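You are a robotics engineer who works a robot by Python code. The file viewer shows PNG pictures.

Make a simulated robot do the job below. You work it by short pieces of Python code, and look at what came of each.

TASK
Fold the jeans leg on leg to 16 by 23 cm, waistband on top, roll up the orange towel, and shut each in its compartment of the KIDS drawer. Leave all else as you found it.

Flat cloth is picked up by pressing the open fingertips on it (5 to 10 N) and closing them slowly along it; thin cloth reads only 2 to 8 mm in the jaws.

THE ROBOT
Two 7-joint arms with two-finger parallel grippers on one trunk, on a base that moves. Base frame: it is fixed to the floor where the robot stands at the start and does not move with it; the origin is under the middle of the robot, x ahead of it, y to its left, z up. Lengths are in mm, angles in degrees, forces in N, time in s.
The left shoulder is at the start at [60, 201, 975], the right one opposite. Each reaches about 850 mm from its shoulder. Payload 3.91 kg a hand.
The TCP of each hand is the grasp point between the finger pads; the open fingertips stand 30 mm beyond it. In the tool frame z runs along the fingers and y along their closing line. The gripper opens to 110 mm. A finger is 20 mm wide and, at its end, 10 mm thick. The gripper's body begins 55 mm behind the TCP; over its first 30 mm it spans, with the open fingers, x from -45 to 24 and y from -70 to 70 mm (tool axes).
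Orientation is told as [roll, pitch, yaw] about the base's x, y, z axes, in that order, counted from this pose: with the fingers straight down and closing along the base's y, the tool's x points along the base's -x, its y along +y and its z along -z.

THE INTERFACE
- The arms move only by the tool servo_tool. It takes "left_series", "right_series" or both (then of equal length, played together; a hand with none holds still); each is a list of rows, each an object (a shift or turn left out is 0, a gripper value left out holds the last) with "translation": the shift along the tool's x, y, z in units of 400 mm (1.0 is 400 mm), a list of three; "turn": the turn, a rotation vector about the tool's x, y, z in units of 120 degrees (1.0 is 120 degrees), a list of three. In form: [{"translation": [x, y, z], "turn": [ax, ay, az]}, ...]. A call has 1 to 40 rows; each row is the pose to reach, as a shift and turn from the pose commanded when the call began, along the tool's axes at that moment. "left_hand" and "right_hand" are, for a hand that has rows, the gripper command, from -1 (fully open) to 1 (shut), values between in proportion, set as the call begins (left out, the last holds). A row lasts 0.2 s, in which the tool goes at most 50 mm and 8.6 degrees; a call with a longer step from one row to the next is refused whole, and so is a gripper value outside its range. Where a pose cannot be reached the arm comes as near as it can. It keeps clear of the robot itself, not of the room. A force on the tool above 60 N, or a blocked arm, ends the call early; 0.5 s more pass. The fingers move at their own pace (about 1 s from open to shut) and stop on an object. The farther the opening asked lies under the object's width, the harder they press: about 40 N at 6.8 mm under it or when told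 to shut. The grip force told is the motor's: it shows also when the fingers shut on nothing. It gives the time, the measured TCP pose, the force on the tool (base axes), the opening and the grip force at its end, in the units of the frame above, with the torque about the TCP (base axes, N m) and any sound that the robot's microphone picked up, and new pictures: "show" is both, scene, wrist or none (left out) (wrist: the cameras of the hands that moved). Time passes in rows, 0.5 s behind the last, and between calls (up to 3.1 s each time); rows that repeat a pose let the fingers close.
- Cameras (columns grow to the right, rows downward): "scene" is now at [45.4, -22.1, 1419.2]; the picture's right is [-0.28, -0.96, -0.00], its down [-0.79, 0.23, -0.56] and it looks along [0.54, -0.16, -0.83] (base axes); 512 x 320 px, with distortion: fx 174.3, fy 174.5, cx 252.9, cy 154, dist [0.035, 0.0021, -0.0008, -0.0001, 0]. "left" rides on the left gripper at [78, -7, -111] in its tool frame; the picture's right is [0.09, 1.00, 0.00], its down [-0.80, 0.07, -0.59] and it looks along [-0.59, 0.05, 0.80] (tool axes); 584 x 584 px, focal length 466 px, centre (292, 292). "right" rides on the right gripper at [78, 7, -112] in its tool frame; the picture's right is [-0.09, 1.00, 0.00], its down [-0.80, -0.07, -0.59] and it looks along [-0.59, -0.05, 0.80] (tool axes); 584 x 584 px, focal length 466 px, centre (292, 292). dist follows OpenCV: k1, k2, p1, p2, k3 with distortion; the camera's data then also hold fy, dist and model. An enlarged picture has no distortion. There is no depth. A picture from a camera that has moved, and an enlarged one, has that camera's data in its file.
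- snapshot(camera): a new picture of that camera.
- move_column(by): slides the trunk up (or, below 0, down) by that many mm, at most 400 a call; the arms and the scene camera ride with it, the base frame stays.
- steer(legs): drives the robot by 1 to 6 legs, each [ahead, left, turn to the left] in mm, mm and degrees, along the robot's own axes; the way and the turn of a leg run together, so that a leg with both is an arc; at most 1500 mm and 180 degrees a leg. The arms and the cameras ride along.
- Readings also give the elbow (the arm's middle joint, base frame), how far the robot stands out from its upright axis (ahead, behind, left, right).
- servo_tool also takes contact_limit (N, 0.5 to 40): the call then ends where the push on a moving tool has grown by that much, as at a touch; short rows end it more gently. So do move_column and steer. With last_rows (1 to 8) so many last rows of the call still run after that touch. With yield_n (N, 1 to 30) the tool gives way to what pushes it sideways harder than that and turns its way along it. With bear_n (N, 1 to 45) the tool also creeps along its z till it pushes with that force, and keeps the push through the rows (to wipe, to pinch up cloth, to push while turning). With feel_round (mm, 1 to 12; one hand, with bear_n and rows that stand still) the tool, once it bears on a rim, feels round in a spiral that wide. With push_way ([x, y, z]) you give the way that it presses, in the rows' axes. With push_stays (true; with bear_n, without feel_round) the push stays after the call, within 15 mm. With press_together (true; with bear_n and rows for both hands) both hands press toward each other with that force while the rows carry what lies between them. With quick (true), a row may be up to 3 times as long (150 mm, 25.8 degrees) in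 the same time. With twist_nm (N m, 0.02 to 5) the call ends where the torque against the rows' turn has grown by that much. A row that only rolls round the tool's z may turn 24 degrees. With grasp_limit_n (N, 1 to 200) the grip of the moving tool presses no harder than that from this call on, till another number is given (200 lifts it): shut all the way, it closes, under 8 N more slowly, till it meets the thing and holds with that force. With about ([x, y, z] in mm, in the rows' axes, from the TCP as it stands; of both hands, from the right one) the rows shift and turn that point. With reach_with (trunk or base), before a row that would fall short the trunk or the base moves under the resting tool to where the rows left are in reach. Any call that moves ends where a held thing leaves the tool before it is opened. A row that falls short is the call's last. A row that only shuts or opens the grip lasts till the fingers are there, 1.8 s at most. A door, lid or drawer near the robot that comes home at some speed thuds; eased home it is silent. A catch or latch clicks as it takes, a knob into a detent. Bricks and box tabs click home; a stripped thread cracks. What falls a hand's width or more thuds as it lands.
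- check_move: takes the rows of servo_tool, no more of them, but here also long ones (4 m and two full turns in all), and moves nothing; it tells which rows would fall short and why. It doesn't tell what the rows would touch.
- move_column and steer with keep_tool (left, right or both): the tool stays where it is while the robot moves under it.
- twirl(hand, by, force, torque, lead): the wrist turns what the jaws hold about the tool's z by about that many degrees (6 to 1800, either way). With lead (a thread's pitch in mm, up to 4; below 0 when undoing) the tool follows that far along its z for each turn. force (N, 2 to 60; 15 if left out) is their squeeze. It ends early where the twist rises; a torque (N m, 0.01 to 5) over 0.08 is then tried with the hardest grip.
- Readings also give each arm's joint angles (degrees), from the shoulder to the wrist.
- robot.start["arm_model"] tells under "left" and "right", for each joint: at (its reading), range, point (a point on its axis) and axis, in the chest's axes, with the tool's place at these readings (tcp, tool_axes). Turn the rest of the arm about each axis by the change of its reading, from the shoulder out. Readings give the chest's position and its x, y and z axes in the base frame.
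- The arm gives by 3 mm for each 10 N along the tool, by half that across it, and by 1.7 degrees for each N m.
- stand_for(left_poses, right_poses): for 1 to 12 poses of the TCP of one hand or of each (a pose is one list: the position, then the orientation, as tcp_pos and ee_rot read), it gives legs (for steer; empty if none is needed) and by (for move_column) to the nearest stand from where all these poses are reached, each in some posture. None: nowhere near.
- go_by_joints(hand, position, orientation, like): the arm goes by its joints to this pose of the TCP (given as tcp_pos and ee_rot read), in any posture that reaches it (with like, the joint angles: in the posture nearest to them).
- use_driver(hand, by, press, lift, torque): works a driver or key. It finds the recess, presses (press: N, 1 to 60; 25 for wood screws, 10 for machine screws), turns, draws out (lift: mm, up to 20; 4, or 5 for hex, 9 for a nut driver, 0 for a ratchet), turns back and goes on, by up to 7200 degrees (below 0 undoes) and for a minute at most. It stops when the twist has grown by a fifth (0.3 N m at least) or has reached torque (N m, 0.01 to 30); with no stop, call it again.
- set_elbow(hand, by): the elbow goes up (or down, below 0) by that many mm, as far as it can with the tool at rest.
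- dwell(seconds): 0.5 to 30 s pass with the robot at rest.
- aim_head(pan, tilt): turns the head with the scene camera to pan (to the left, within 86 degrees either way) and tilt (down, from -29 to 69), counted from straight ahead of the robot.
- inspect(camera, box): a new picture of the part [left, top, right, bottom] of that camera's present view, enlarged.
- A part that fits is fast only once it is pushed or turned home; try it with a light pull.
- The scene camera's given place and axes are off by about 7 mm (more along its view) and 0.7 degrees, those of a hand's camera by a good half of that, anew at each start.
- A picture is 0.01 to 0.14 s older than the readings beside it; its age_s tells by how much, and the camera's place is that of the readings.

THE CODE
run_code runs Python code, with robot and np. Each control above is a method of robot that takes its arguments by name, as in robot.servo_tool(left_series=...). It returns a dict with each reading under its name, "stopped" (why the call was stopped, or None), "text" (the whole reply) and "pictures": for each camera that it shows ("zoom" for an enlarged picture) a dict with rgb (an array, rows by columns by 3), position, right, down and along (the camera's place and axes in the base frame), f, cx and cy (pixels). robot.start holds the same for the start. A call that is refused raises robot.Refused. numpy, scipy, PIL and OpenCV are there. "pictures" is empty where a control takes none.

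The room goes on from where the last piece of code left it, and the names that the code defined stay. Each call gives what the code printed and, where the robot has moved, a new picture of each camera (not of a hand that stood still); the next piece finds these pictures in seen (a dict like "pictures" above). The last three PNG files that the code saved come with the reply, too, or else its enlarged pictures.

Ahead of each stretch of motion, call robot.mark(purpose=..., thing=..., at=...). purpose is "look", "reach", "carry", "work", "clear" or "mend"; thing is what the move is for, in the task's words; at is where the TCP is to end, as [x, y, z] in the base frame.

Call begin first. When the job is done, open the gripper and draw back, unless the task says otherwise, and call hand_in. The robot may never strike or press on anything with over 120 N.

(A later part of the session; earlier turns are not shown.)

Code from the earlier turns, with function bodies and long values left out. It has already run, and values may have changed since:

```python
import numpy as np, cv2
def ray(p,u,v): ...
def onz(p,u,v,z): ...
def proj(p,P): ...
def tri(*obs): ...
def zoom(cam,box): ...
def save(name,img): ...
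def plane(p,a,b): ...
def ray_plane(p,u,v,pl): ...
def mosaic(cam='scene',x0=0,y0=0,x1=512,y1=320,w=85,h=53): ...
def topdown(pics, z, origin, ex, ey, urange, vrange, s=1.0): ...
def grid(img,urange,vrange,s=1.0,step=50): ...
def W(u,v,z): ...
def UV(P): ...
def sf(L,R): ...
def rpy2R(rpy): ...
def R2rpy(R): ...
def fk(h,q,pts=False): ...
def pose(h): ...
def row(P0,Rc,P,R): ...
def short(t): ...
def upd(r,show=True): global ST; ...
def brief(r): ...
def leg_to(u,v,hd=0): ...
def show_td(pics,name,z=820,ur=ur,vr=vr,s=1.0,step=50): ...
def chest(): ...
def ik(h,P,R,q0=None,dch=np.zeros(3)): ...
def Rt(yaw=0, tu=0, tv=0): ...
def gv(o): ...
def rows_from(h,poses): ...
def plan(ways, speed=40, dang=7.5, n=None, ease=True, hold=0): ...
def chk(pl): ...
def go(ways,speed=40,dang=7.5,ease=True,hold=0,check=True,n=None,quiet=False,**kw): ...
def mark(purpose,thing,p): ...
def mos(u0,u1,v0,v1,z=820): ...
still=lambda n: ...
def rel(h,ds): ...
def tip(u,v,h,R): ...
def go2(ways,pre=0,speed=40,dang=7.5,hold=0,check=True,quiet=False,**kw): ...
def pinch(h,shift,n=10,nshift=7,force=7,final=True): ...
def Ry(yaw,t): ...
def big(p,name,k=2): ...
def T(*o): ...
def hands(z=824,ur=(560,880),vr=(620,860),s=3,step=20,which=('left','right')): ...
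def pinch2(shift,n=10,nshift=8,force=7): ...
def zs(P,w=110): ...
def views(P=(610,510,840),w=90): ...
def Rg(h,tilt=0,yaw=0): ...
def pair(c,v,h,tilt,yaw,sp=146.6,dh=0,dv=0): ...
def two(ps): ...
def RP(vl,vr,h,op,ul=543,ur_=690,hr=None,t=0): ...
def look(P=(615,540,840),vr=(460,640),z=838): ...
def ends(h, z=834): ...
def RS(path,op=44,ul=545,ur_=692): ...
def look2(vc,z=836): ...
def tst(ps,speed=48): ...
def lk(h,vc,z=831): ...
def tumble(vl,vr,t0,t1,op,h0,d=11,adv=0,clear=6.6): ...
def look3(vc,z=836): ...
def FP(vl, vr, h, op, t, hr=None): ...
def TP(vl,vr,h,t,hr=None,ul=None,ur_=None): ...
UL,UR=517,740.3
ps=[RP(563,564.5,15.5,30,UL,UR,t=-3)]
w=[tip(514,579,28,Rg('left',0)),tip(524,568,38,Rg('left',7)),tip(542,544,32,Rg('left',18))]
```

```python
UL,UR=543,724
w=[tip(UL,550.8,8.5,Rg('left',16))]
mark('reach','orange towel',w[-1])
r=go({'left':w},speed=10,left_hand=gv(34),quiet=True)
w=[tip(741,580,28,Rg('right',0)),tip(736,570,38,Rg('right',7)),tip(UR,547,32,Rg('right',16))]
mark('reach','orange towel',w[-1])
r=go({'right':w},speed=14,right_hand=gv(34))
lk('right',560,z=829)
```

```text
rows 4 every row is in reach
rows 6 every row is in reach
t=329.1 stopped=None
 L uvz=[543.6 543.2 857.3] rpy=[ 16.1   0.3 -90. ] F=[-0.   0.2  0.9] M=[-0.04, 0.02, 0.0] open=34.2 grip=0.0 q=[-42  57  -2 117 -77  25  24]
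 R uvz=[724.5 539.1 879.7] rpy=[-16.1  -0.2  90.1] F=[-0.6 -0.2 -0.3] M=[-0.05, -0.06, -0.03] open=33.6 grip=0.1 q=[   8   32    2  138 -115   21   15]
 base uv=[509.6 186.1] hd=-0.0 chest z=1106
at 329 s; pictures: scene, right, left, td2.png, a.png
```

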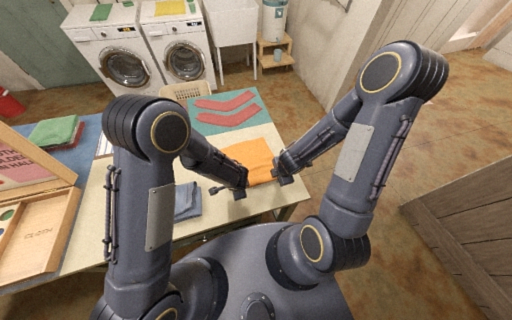

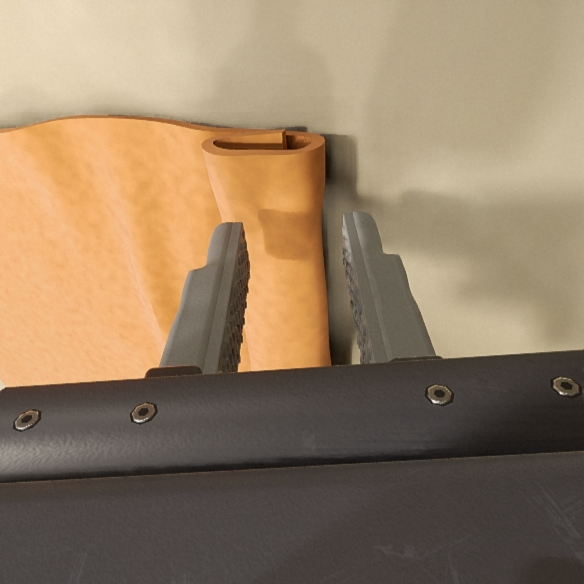

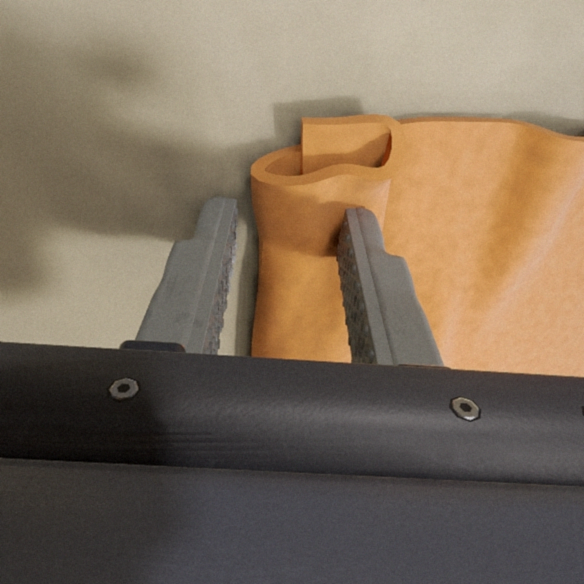

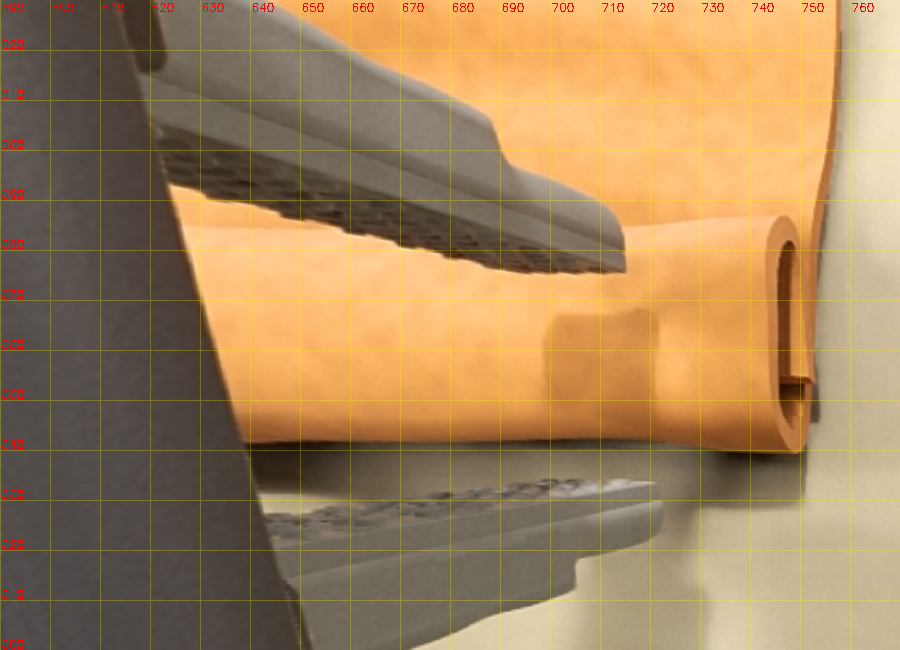

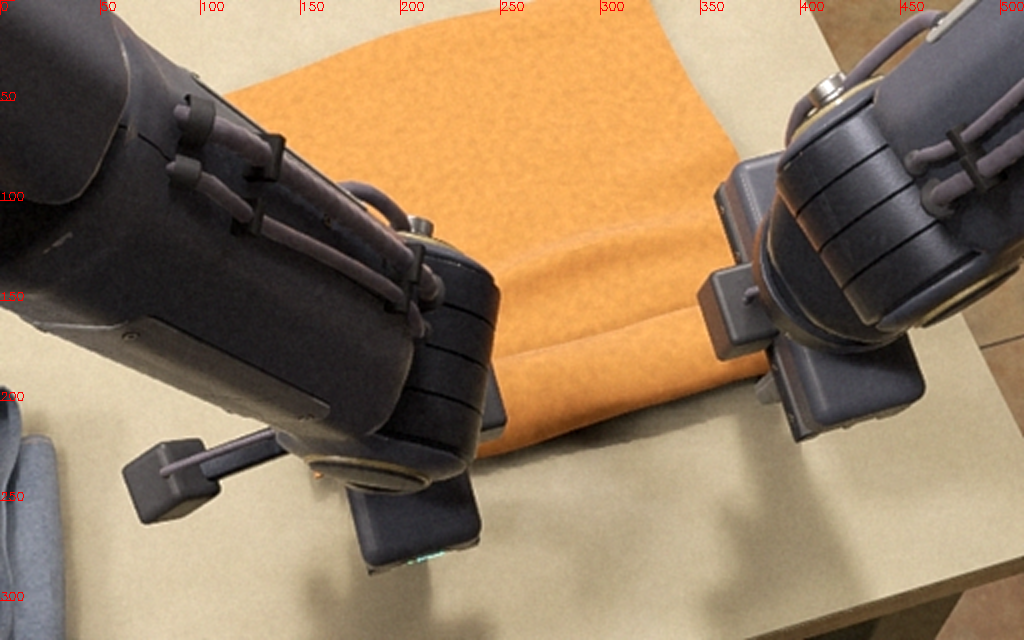

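```python
w=[tip(UR,552.8,8.5,Rg('right',16))]
mark('reach','orange towel',w[-1])
r=go({'right':w},speed=11,quiet=True)
def pinch3(shift,n=9,force=6,limit=7,hard=20):
    r=upd(robot.servo_tool(left_series=still(2),right_series=still(2),bear_n=force),show=False)
    ds=[tuple(np.array(shift)*min(1,(i+1)/n)) for i in range(n)]
    r=upd(robot.servo_tool(left_series=rel('left',ds),right_series=rel('right',ds),left_hand=1,right_hand=1,bear_n=force,grasp_limit_n=limit))
    r=upd(robot.servo_tool(left_series=still(3),right_series=still(3),left_hand=1,right_hand=1,bear_n=force-2,grasp_limit_n=hard))
    return r
r=pinch3((0,-7,0),hard=200)
A,C,B=look3(555,z=832)
```

```text
rows 4 every row is in reach
t=334.7 stopped=None
 L uvz=[544.1 538.  855.9] rpy=[ 16.3   0.3 -90.1] F=[0.2 2.5 7.2] M=[0.01, -0.08, 0.0] open=9.9 grip=4.6 q=[-44  58  -3 118 -78  24  26]
 R uvz=[723.5 540.3 854.3] rpy=[-16.5   0.1  90. ] F=[-1.3  2.   7.4] M=[0.01, -0.18, 0.0] open=16.2 grip=5.2 q=[  13   39    7  137 -126   26   23]
 base uv=[509.6 186.1] hd=-0.0 chest z=1106
t=336.0 stopped=None
 L uvz=[544.  537.  856.3] rpy=[ 16.6   0.4 -89.9] F=[0.4 1.7 6.8] M=[0.02, -0.07, 0.06] open=4.9 grip=39.7 q=[-44  58  -3 118 -78  24  27]
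 R uvz=[723.6 538.5 856.8] rpy=[-16.4   0.3  90.1] F=[-0.4 -0.7 10.1] M=[0.01, -0.19, -0.01] open=7.5 grip=29.4 q=[  13   38    7  137 -125   26   22]
 base uv=[509.6 186.1] hd=-0.0 chest z=1106
at 336 s; pictures: scene, right, left, a.png, b.png, td2.png
```

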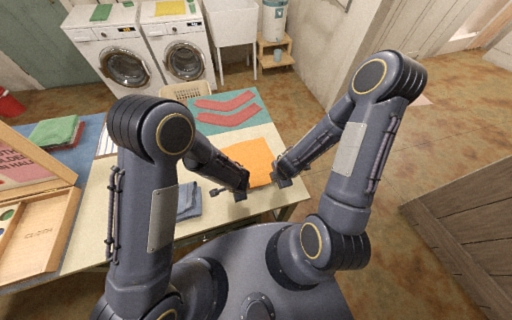

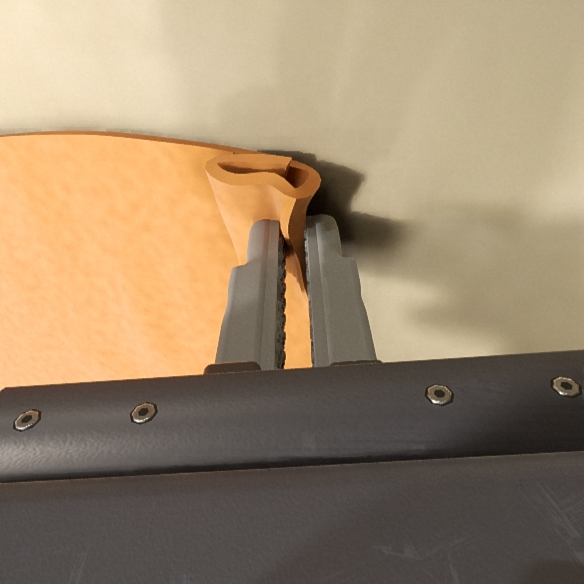

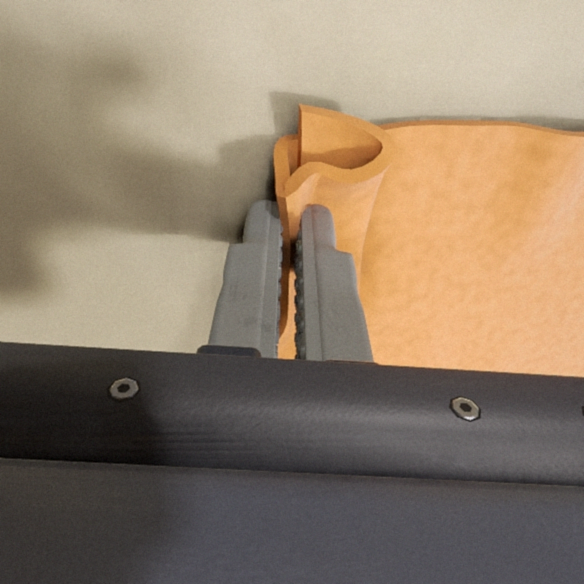

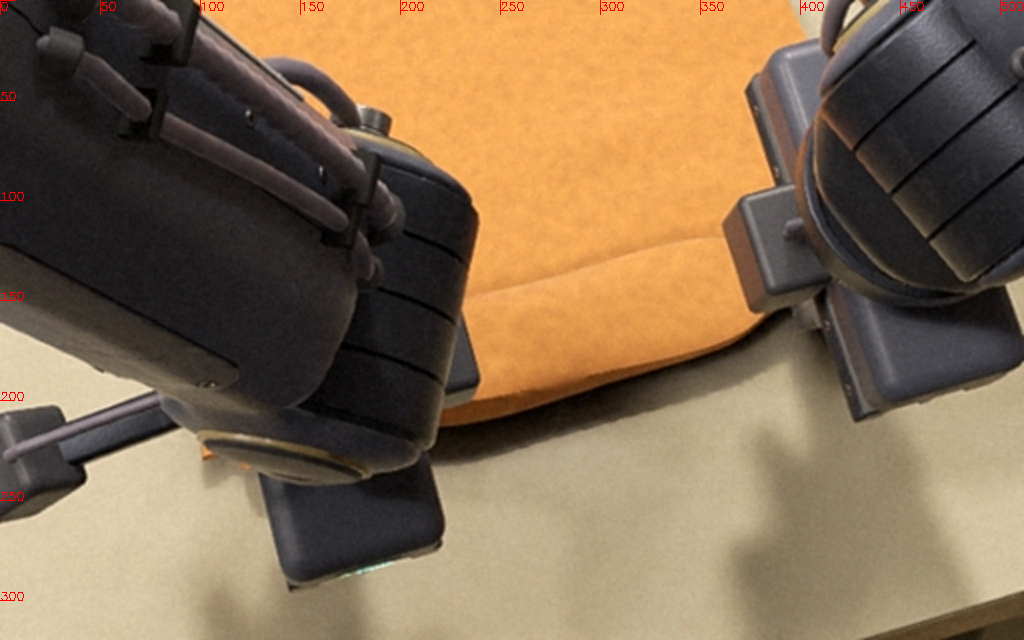

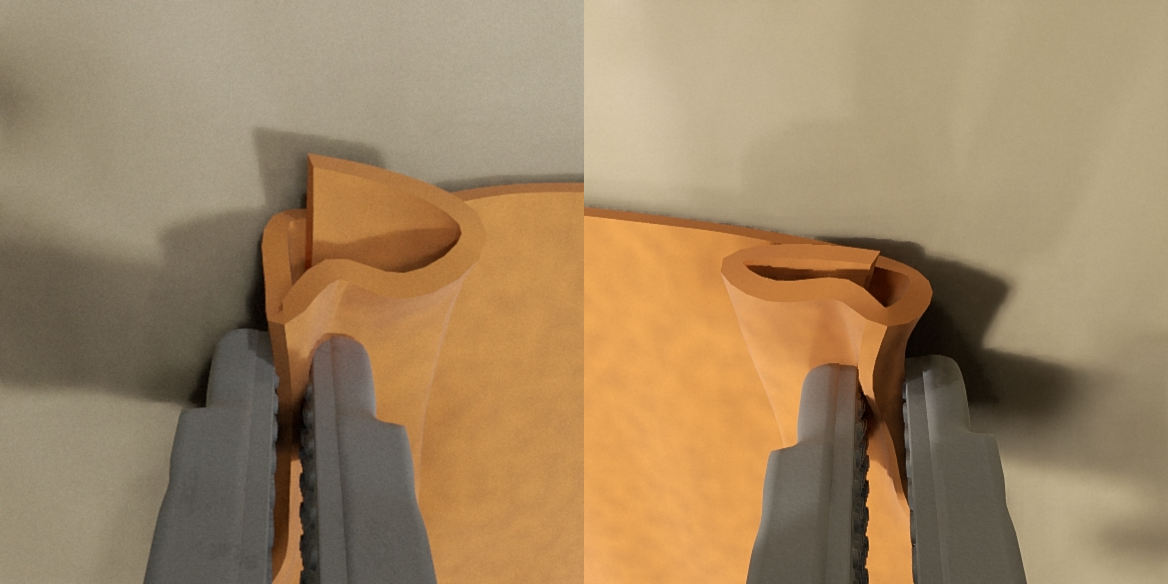

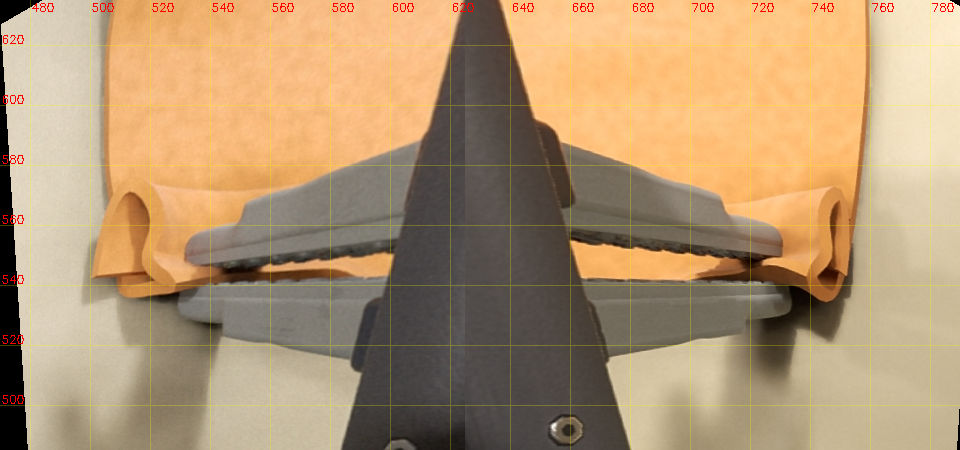

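```python
UL,UR=543.8,723.8
ps=[TP(*x) for x in [(546,547,18,9),(553,553.5,30,-8),(566,566,34,-26),(578,578,29,-42),(586,586,22,-38)]]
mark('work','orange towel',ps[-1][1])
r=go(two(ps),speed=11,dang=7,hold=1)
A,C,B=look3(580,z=834)
```

```text
rows 12 every row is in reach
t=338.9 stopped=None
 L uvz=[543.6 604.7 863.5] rpy=[-38.6  -0.1 -90.1] F=[ 1.1 -0.3  0.7] M=[0.09, 0.01, -0.06] open=4.6 grip=40.3 q=[ -7  78  27  66 -26  85 -45]
 R uvz=[723.8 605.1 862.2] rpy=[38.6  0.1 89.9] F=[-0.8  0.7  2. ] M=[-0.04, -0.02, 0.06] open=4.6 grip=40.3 q=[ 13  60  14  82 -29  82 -69]
 base uv=[509.6 186.1] hd=-0.0 chest z=1105
at 339 s; pictures: scene, right, left, a.png, b.png, td2.png
```

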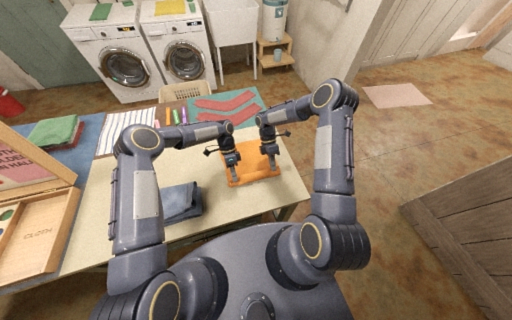

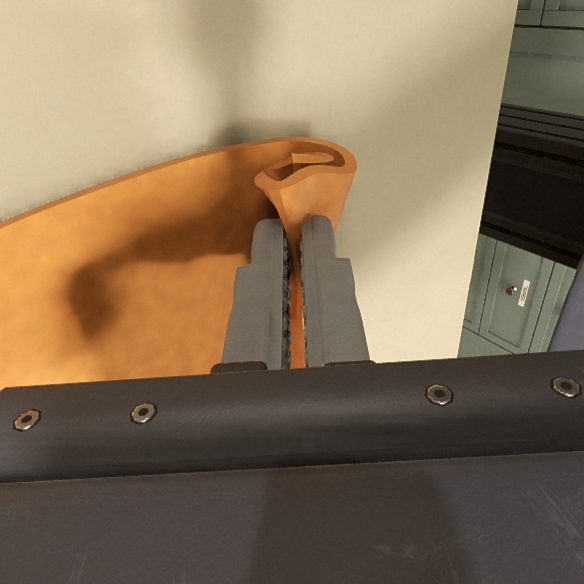

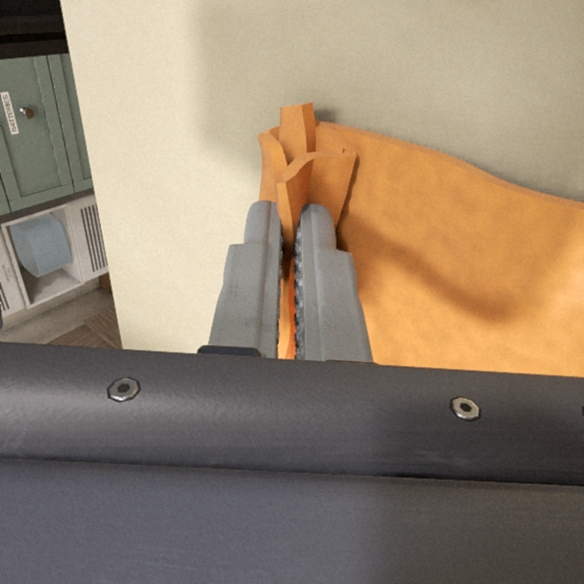

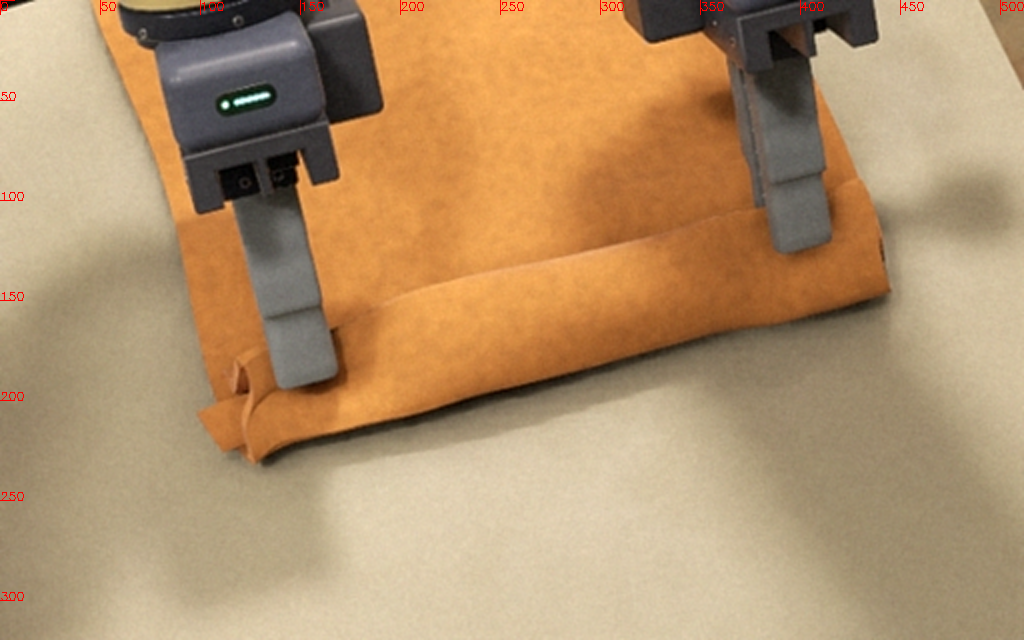

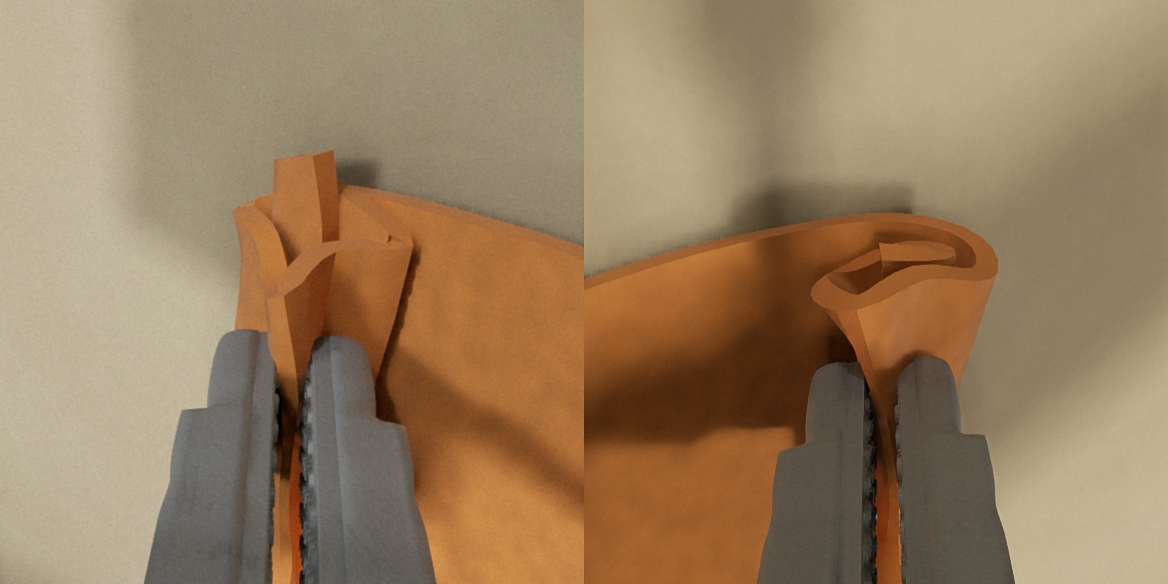

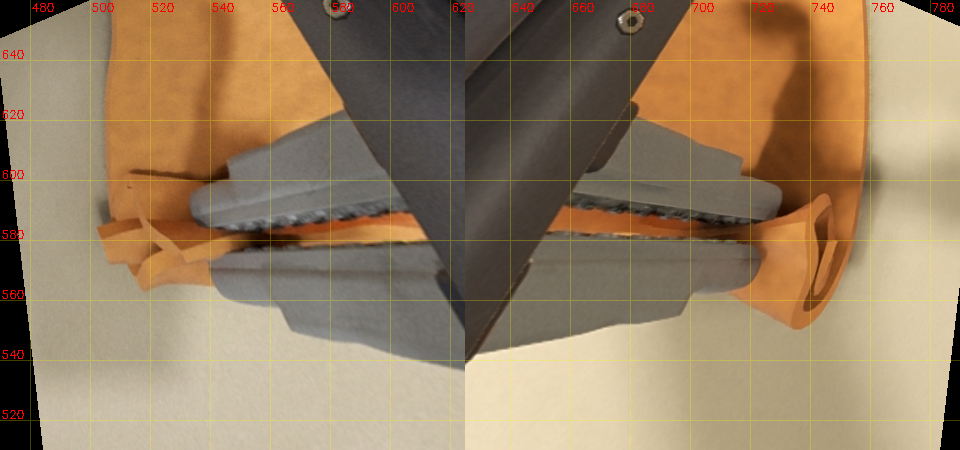

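```python
ps=[TP(590,587,31,-40,hr=25),TP(599,589,31,-44,hr=25),TP(608,592,23,-42,hr=22)]
mark('work','orange towel',ps[-1][0])
r=go(two(ps),speed=7,dang=7,hold=1)
A,C,B=look3(590,z=834)
```

```text
rows 7 every row is in reach
t=340.6 stopped=None
 L uvz=[543.5 627.8 864.6] rpy=[-42.3  -0.1 -90. ] F=[1.2 0.  0.9] M=[0.1, -0.03, -0.08] open=4.6 grip=39.8 q=[ -8  82  27  56 -24  93 -49]
 R uvz=[724.  612.  863.7] rpy=[41.7 -0.1 89.9] F=[-0.7  0.9  1. ] M=[-0.02, -0.04, 0.05] open=4.6 grip=40.0 q=[ 13  63  13  78 -28  86 -71]
 base uv=[509.6 186.1] hd=-0.0 chest z=1105
at 341 s; pictures: scene, right, left, a.png, b.png, td2.png
```

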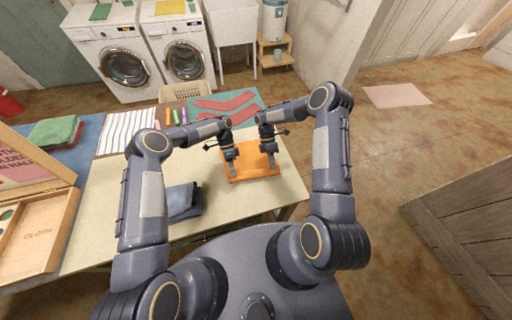

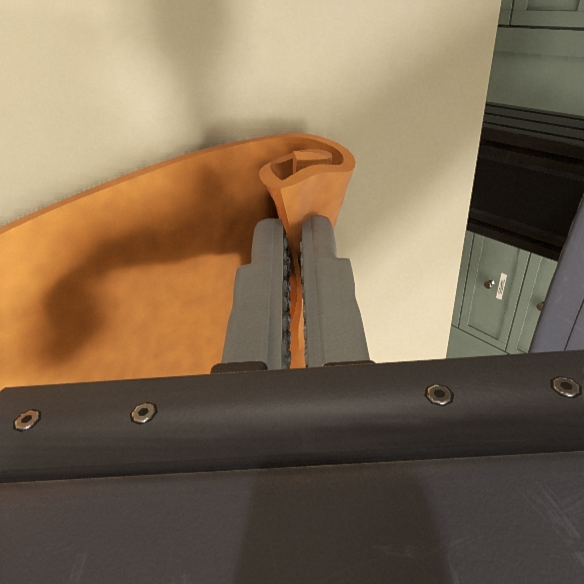

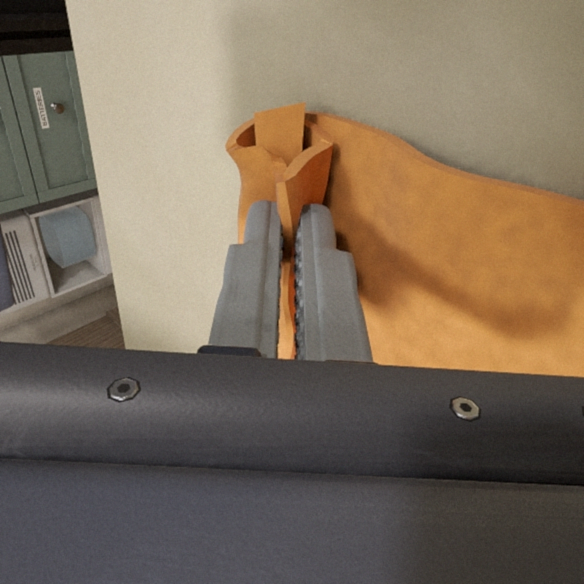

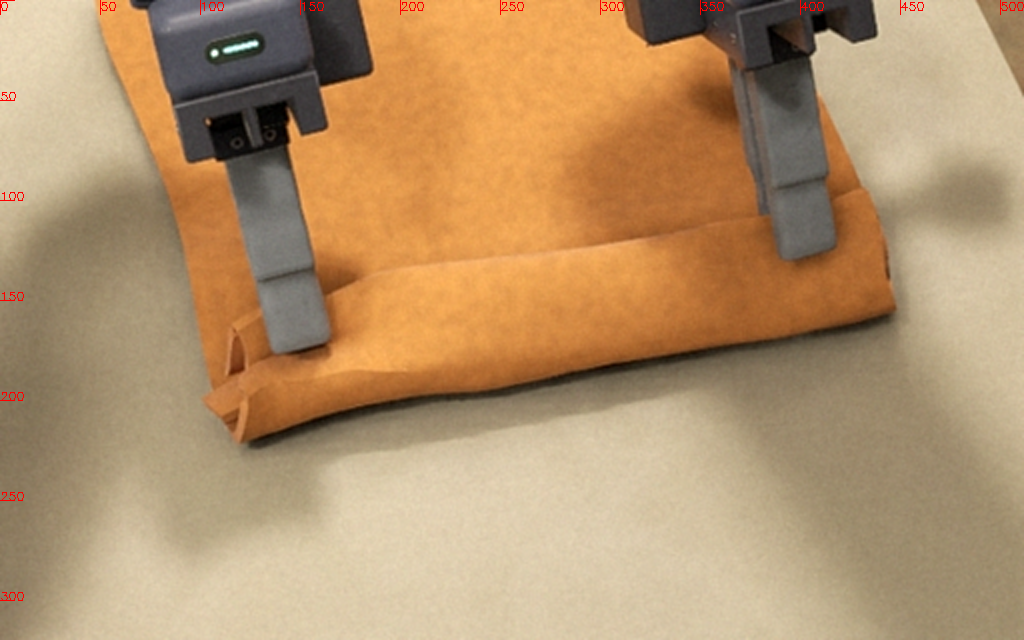

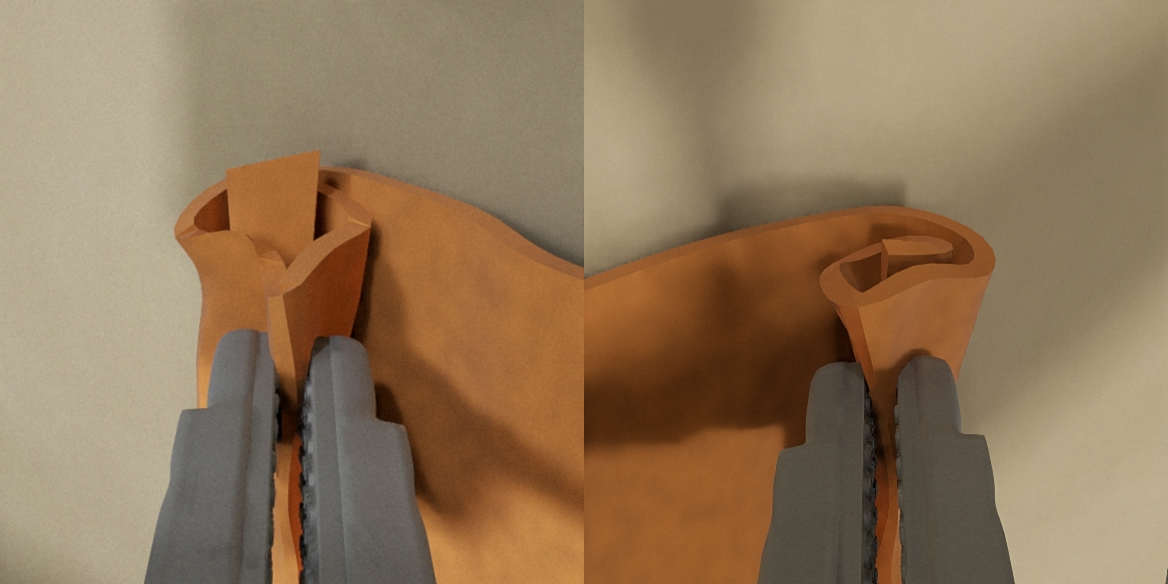

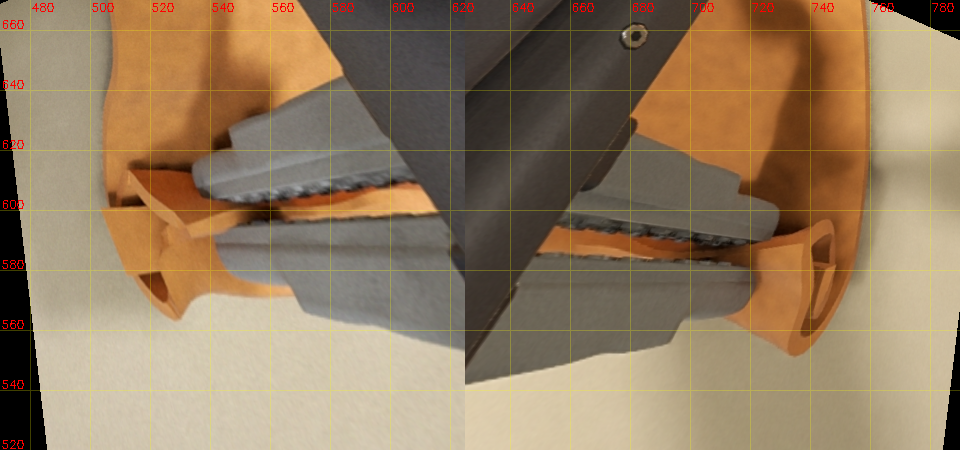

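```python
ps=[TP(608.5,593.5,21,-28),TP(609,595,20,-12)]
mark('work','orange towel',ps[-1][1])
r=go(two(ps),speed=5,dang=7.5)
ps=[RP(607,593,20.5,30,UL,UR,t=-3)]
r=go(two(ps),n=2,ease=False,hold=2,left_hand=gv(30),right_hand=gv(30))
A,C,B=look3(600,z=832)
```

```text
rows 6 every row is in reach
t=342.3 stopped=None
 L uvz=[544.1 614.4 870.7] rpy=[-11.8   0.  -90.1] F=[-0.  -0.1  1.4] M=[-0.02, 0.19, 0.01] open=4.6 grip=40.1 q=[-13  65  22  87 -38  58 -33]
 R uvz=[723.7 601.4 869.5] rpy=[12.3 -0.3 89.8] F=[-0.2 -0.   0.9] M=[-0.04, 0.15, 0.0] open=4.1 grip=39.9 q=[ 13  45  12 104 -39  50 -60]
 base uv=[509.6 186.1] hd=-0.0 chest z=1105
rows 4 every row is in reach
t=343.2 stopped=None
 L uvz=[543.2 624.2 869.7] rpy=[ -3.1   0.1 -90.1] F=[-0.  -0.1  1.4] M=[0.02, 0.07, 0.01] open=29.6 grip=0.5 q=[-15  62  19  92 -46  51 -27]
 R uvz=[723.7 609.6 870.6] rpy=[ 2.8  0.2 90.2] F=[-0.3 -0.1  1.2] M=[-0.06, 0.01, 0.0] open=30.2 grip=0.0 q=[ 11  42  10 110 -46  39 -55]
 base uv=[509.6 186.1] hd=-0.0 chest z=1105
at 343 s; pictures: scene, right, left, a.png, b.png, td2.png
```

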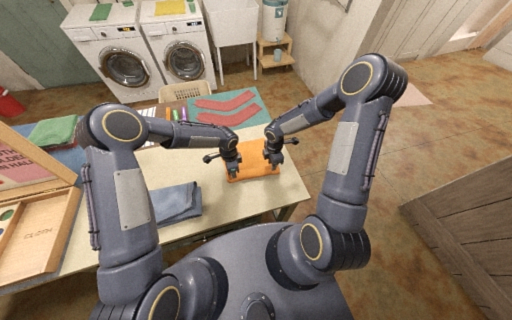

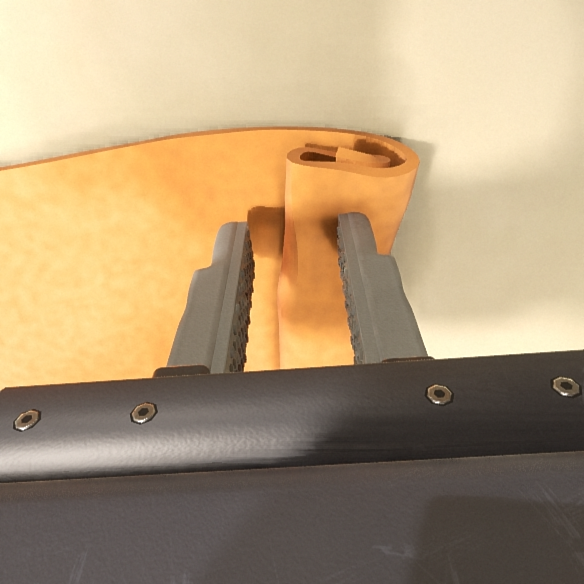

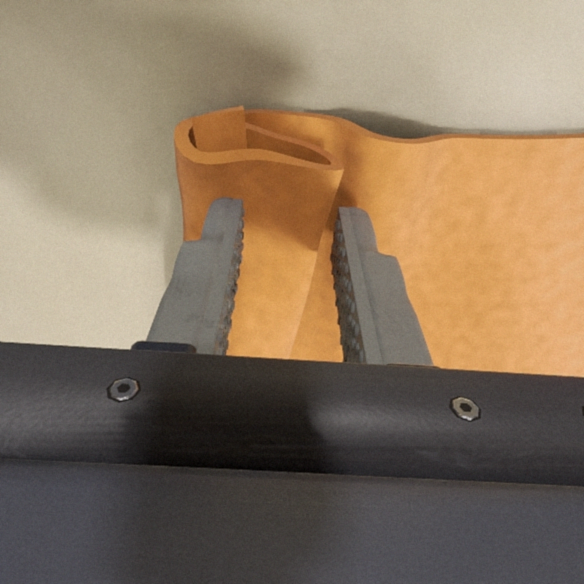

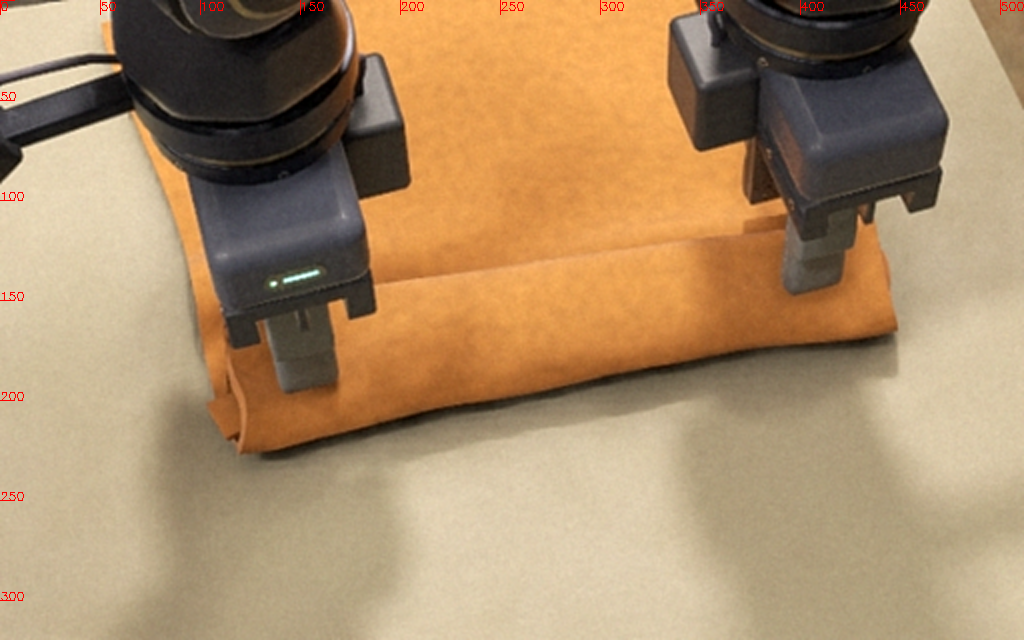

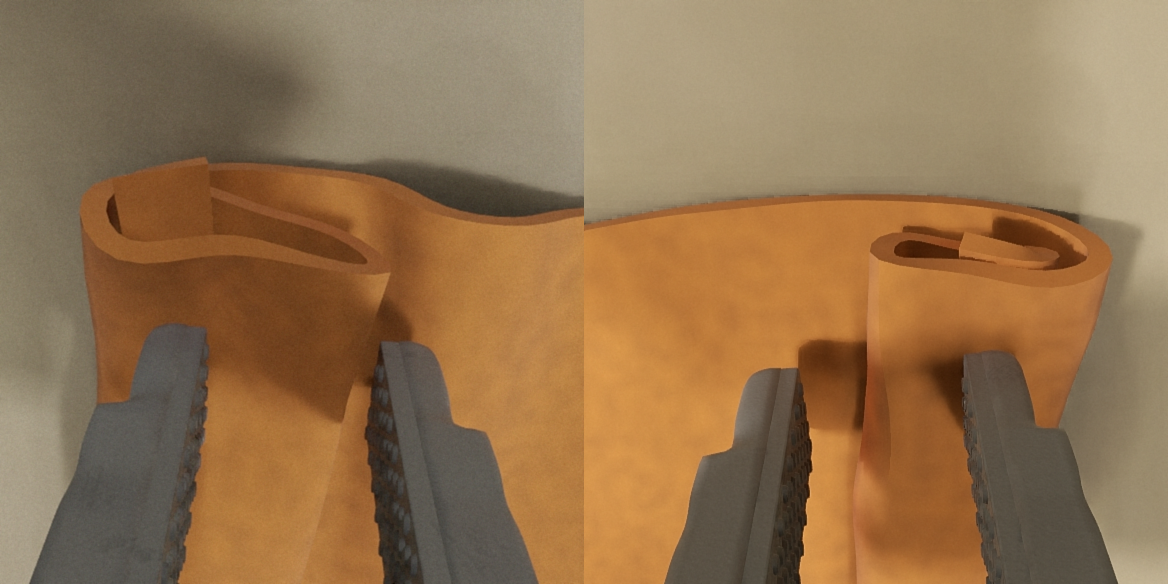

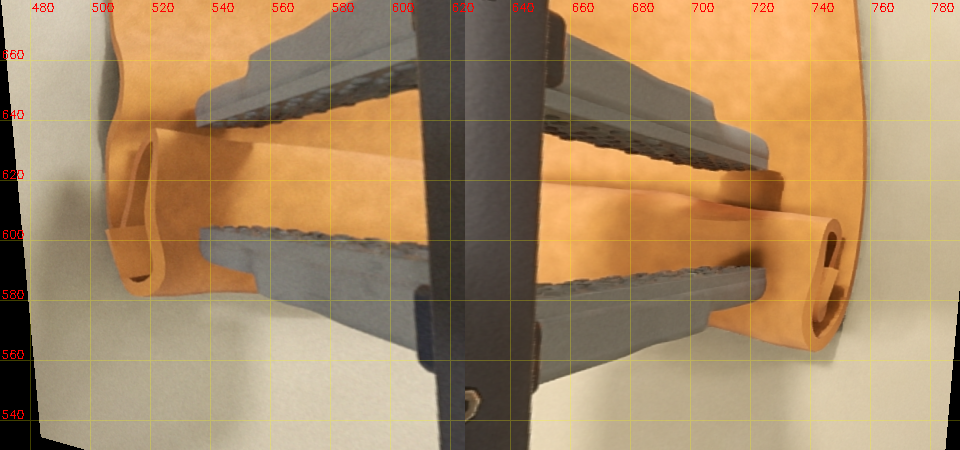

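```python
UL,UR=545,716
w=[tip(UL,622,33,Rg('left',0)),tip(UL,612,40,Rg('left',6)),tip(UL,595,35,Rg('left',14))]
mark('reach','orange towel',w[-1])
r=go2({'left':w},speed=14,left_hand=gv(42))
lk('left',605,z=831)
```

```text
rows 5 every row is in reach
t=344.7 stopped=None
 L uvz=[545.7 588.1 883.9] rpy=[ 14.2  -0.1 -89.9] F=[ 0.2  0.3 -0.2] M=[0.03, 0.04, 0.02] open=41.8 grip=0.0 q=[-32  54   6 110 -64  32   3]
 R uvz=[724.  609.3 871. ] rpy=[ 2.9  0.2 90.2] F=[-0.3 -0.1  0.8] M=[-0.04, 0.01, 0.0] open=30.2 grip=0.1 q=[ 11  42  10 110 -45  39 -55]
 base uv=[509.6 186.1] hd=-0.0 chest z=1105
at 345 s; pictures: scene, left, td2.png, a.png
```

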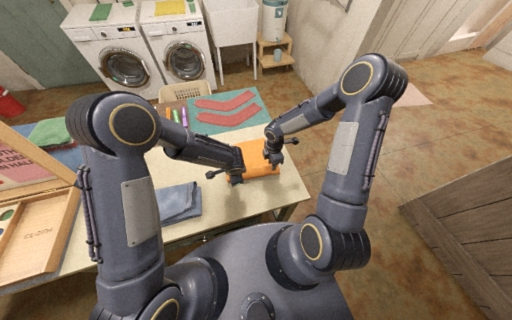

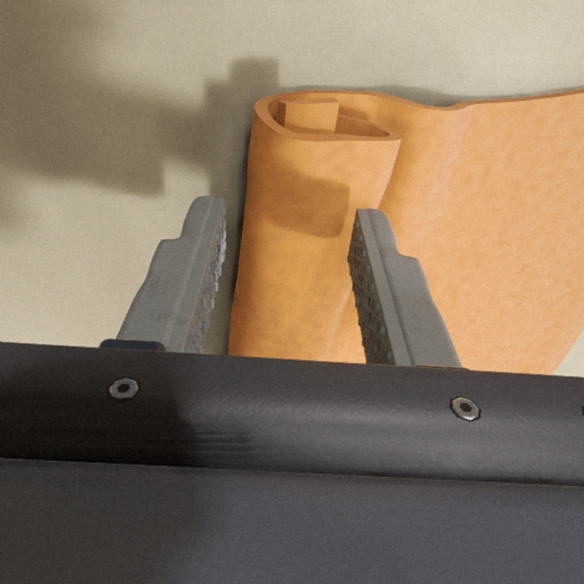

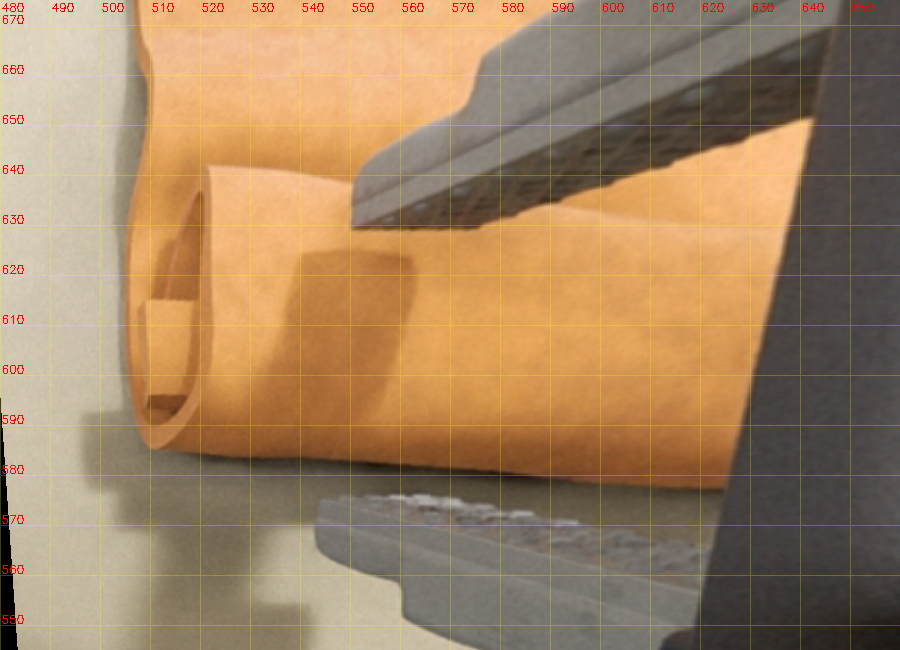

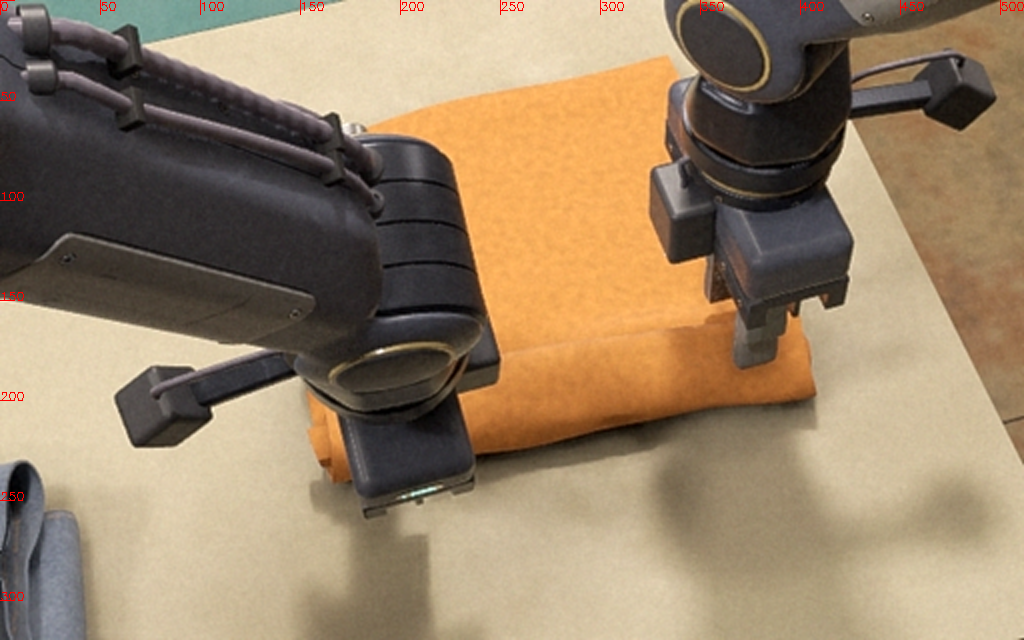

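```python
w=[tip(UL,598,9,Rg('left',16))]
mark('reach','orange towel',w[-1])
r=go({'left':w},speed=11,left_hand=gv(37),quiet=True)
w=[tip(722,608,33,Rg('right',0)),tip(719,598,40,Rg('right',7)),tip(UR,579,34,Rg('right',16))]
mark('reach','orange towel',w[-1])
r=go({'right':w},speed=14,right_hand=gv(35))
lk('right',590,z=831)
```

```text
rows 4 every row is in reach
rows 5 every row is in reach
t=347.2 stopped=None
 L uvz=[544.9 589.6 858.2] rpy=[ 16.    0.  -89.9] F=[-0.2  0.4  1.3] M=[-0.04, 0.03, 0.01] open=36.8 grip=0.4 q=[-35  58   0 110 -71  28  11]
 R uvz=[715.5 571.1 882.6] rpy=[-16.    0.   90.1] F=[-0.4 -0.6 -0.2] M=[-0.03, -0.09, -0.02] open=35.1 grip=0.2 q=[ -11   35  -15  132 -103   11    8]
 base uv=[509.6 186.1] hd=-0.1 chest z=1105
at 347 s; pictures: scene, right, left, td2.png, a.png
```

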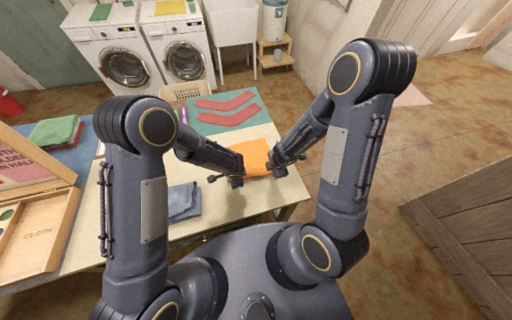

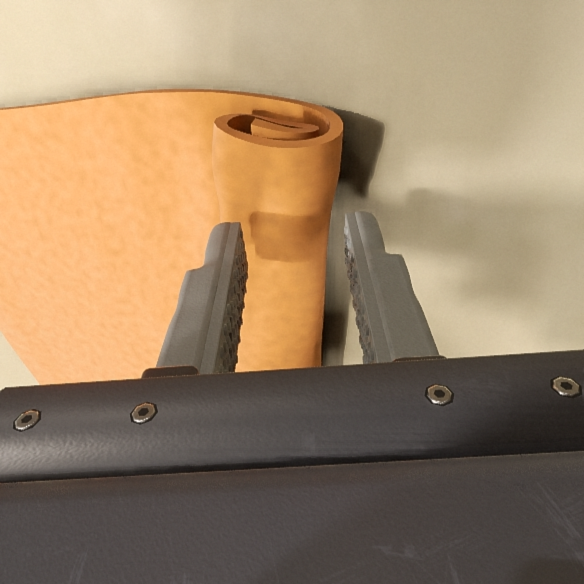

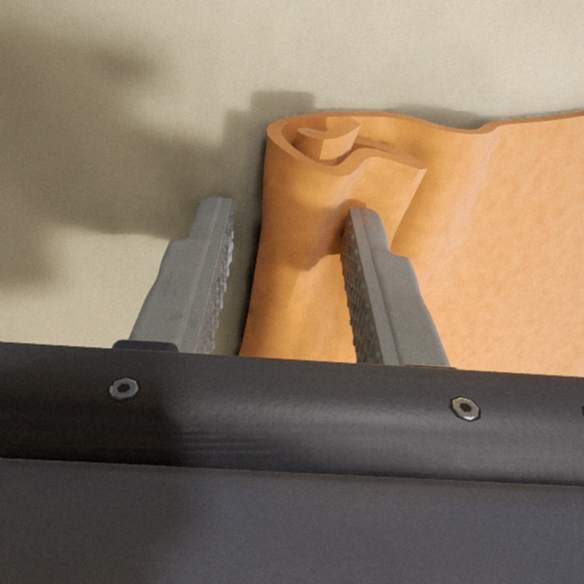

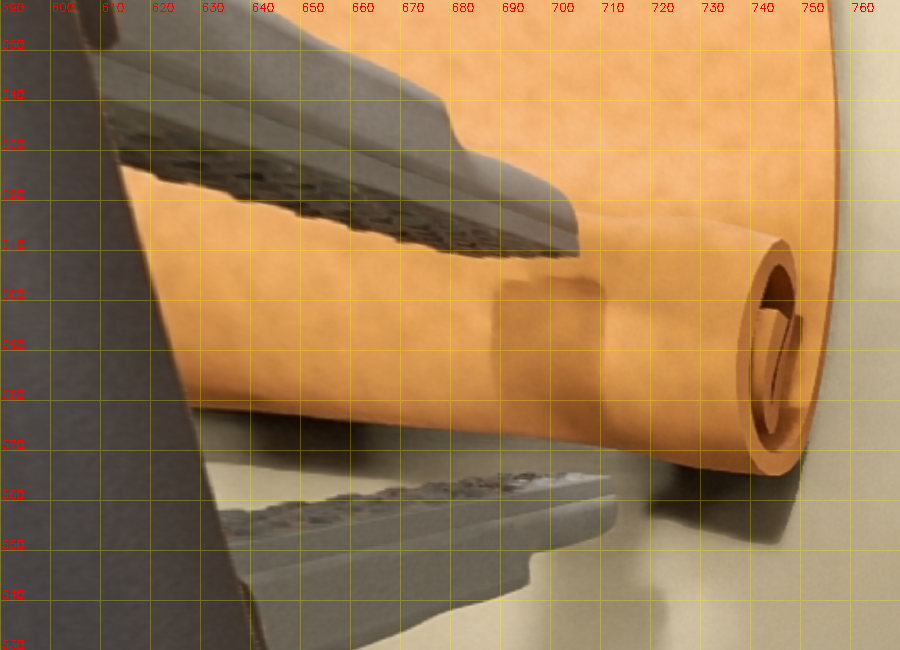

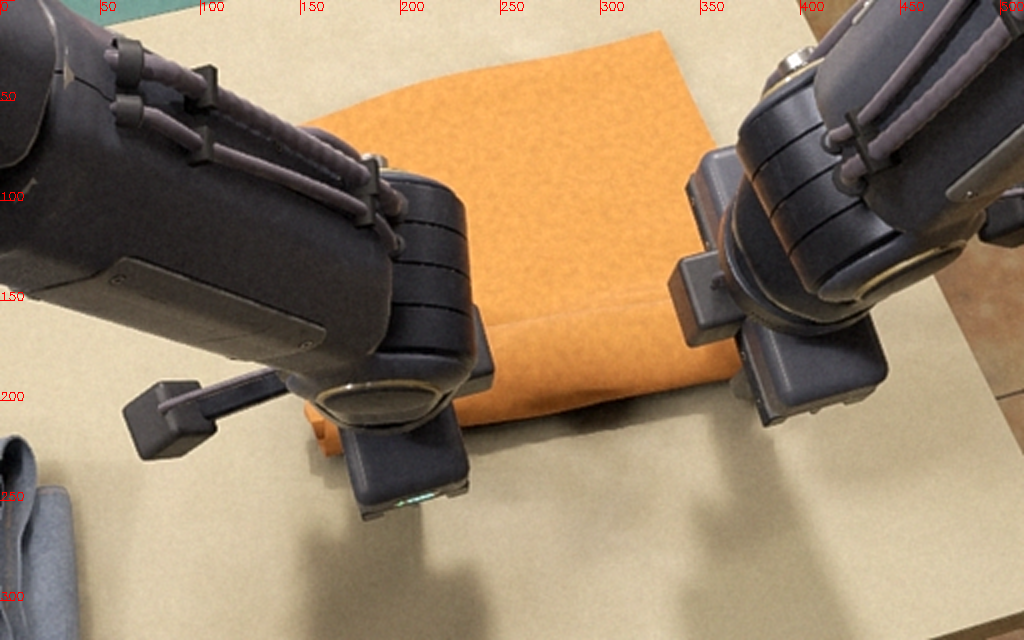

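```python
w=[tip(UR,584.5,9.5,Rg('right',16))]
mark('reach','orange towel',w[-1])
r=go({'right':w},speed=11,quiet=True)
r=pinch3((0,-6,0),n=8,hard=20)
A,C,B=look3(595,z=834)
```

```text
rows 4 every row is in reach
t=352.9 stopped=None
 L uvz=[545.3 585.2 856.2] rpy=[ 16.5   0.  -90. ] F=[0.4 2.8 6.7] M=[0.01, -0.08, 0.0] open=19.1 grip=5.3 q=[-37  58  -1 111 -72  26  14]
 R uvz=[716.3 572.5 856.5] rpy=[-16.3   0.1  90. ] F=[-1.2  1.6  6.7] M=[0.08, -0.24, 0.01] open=20.6 grip=5.4 q=[   0   40   -5  131 -119   17   21]
 base uv=[509.6 186.1] hd=-0.0 chest z=1105
t=354.6 stopped=None
 L uvz=[545.8 584.4 857.7] rpy=[ 16.3   0.3 -89.8] F=[0.2 0.3 8.8] M=[0.03, -0.06, 0.02] open=13.0 grip=17.4 q=[-36  58   0 110 -71  27  13]
 R uvz=[715.4 571.  857.8] rpy=[-16.5  -0.1  89.9] F=[-0.9 -0.5  9.4] M=[0.06, -0.2, 0.01] open=13.9 grip=17.2 q=[   1   39   -4  131 -119   18   22]
 base uv=[509.6 186.1] hd=-0.0 chest z=1105
at 355 s; pictures: scene, right, left, a.png, b.png, td2.png
```

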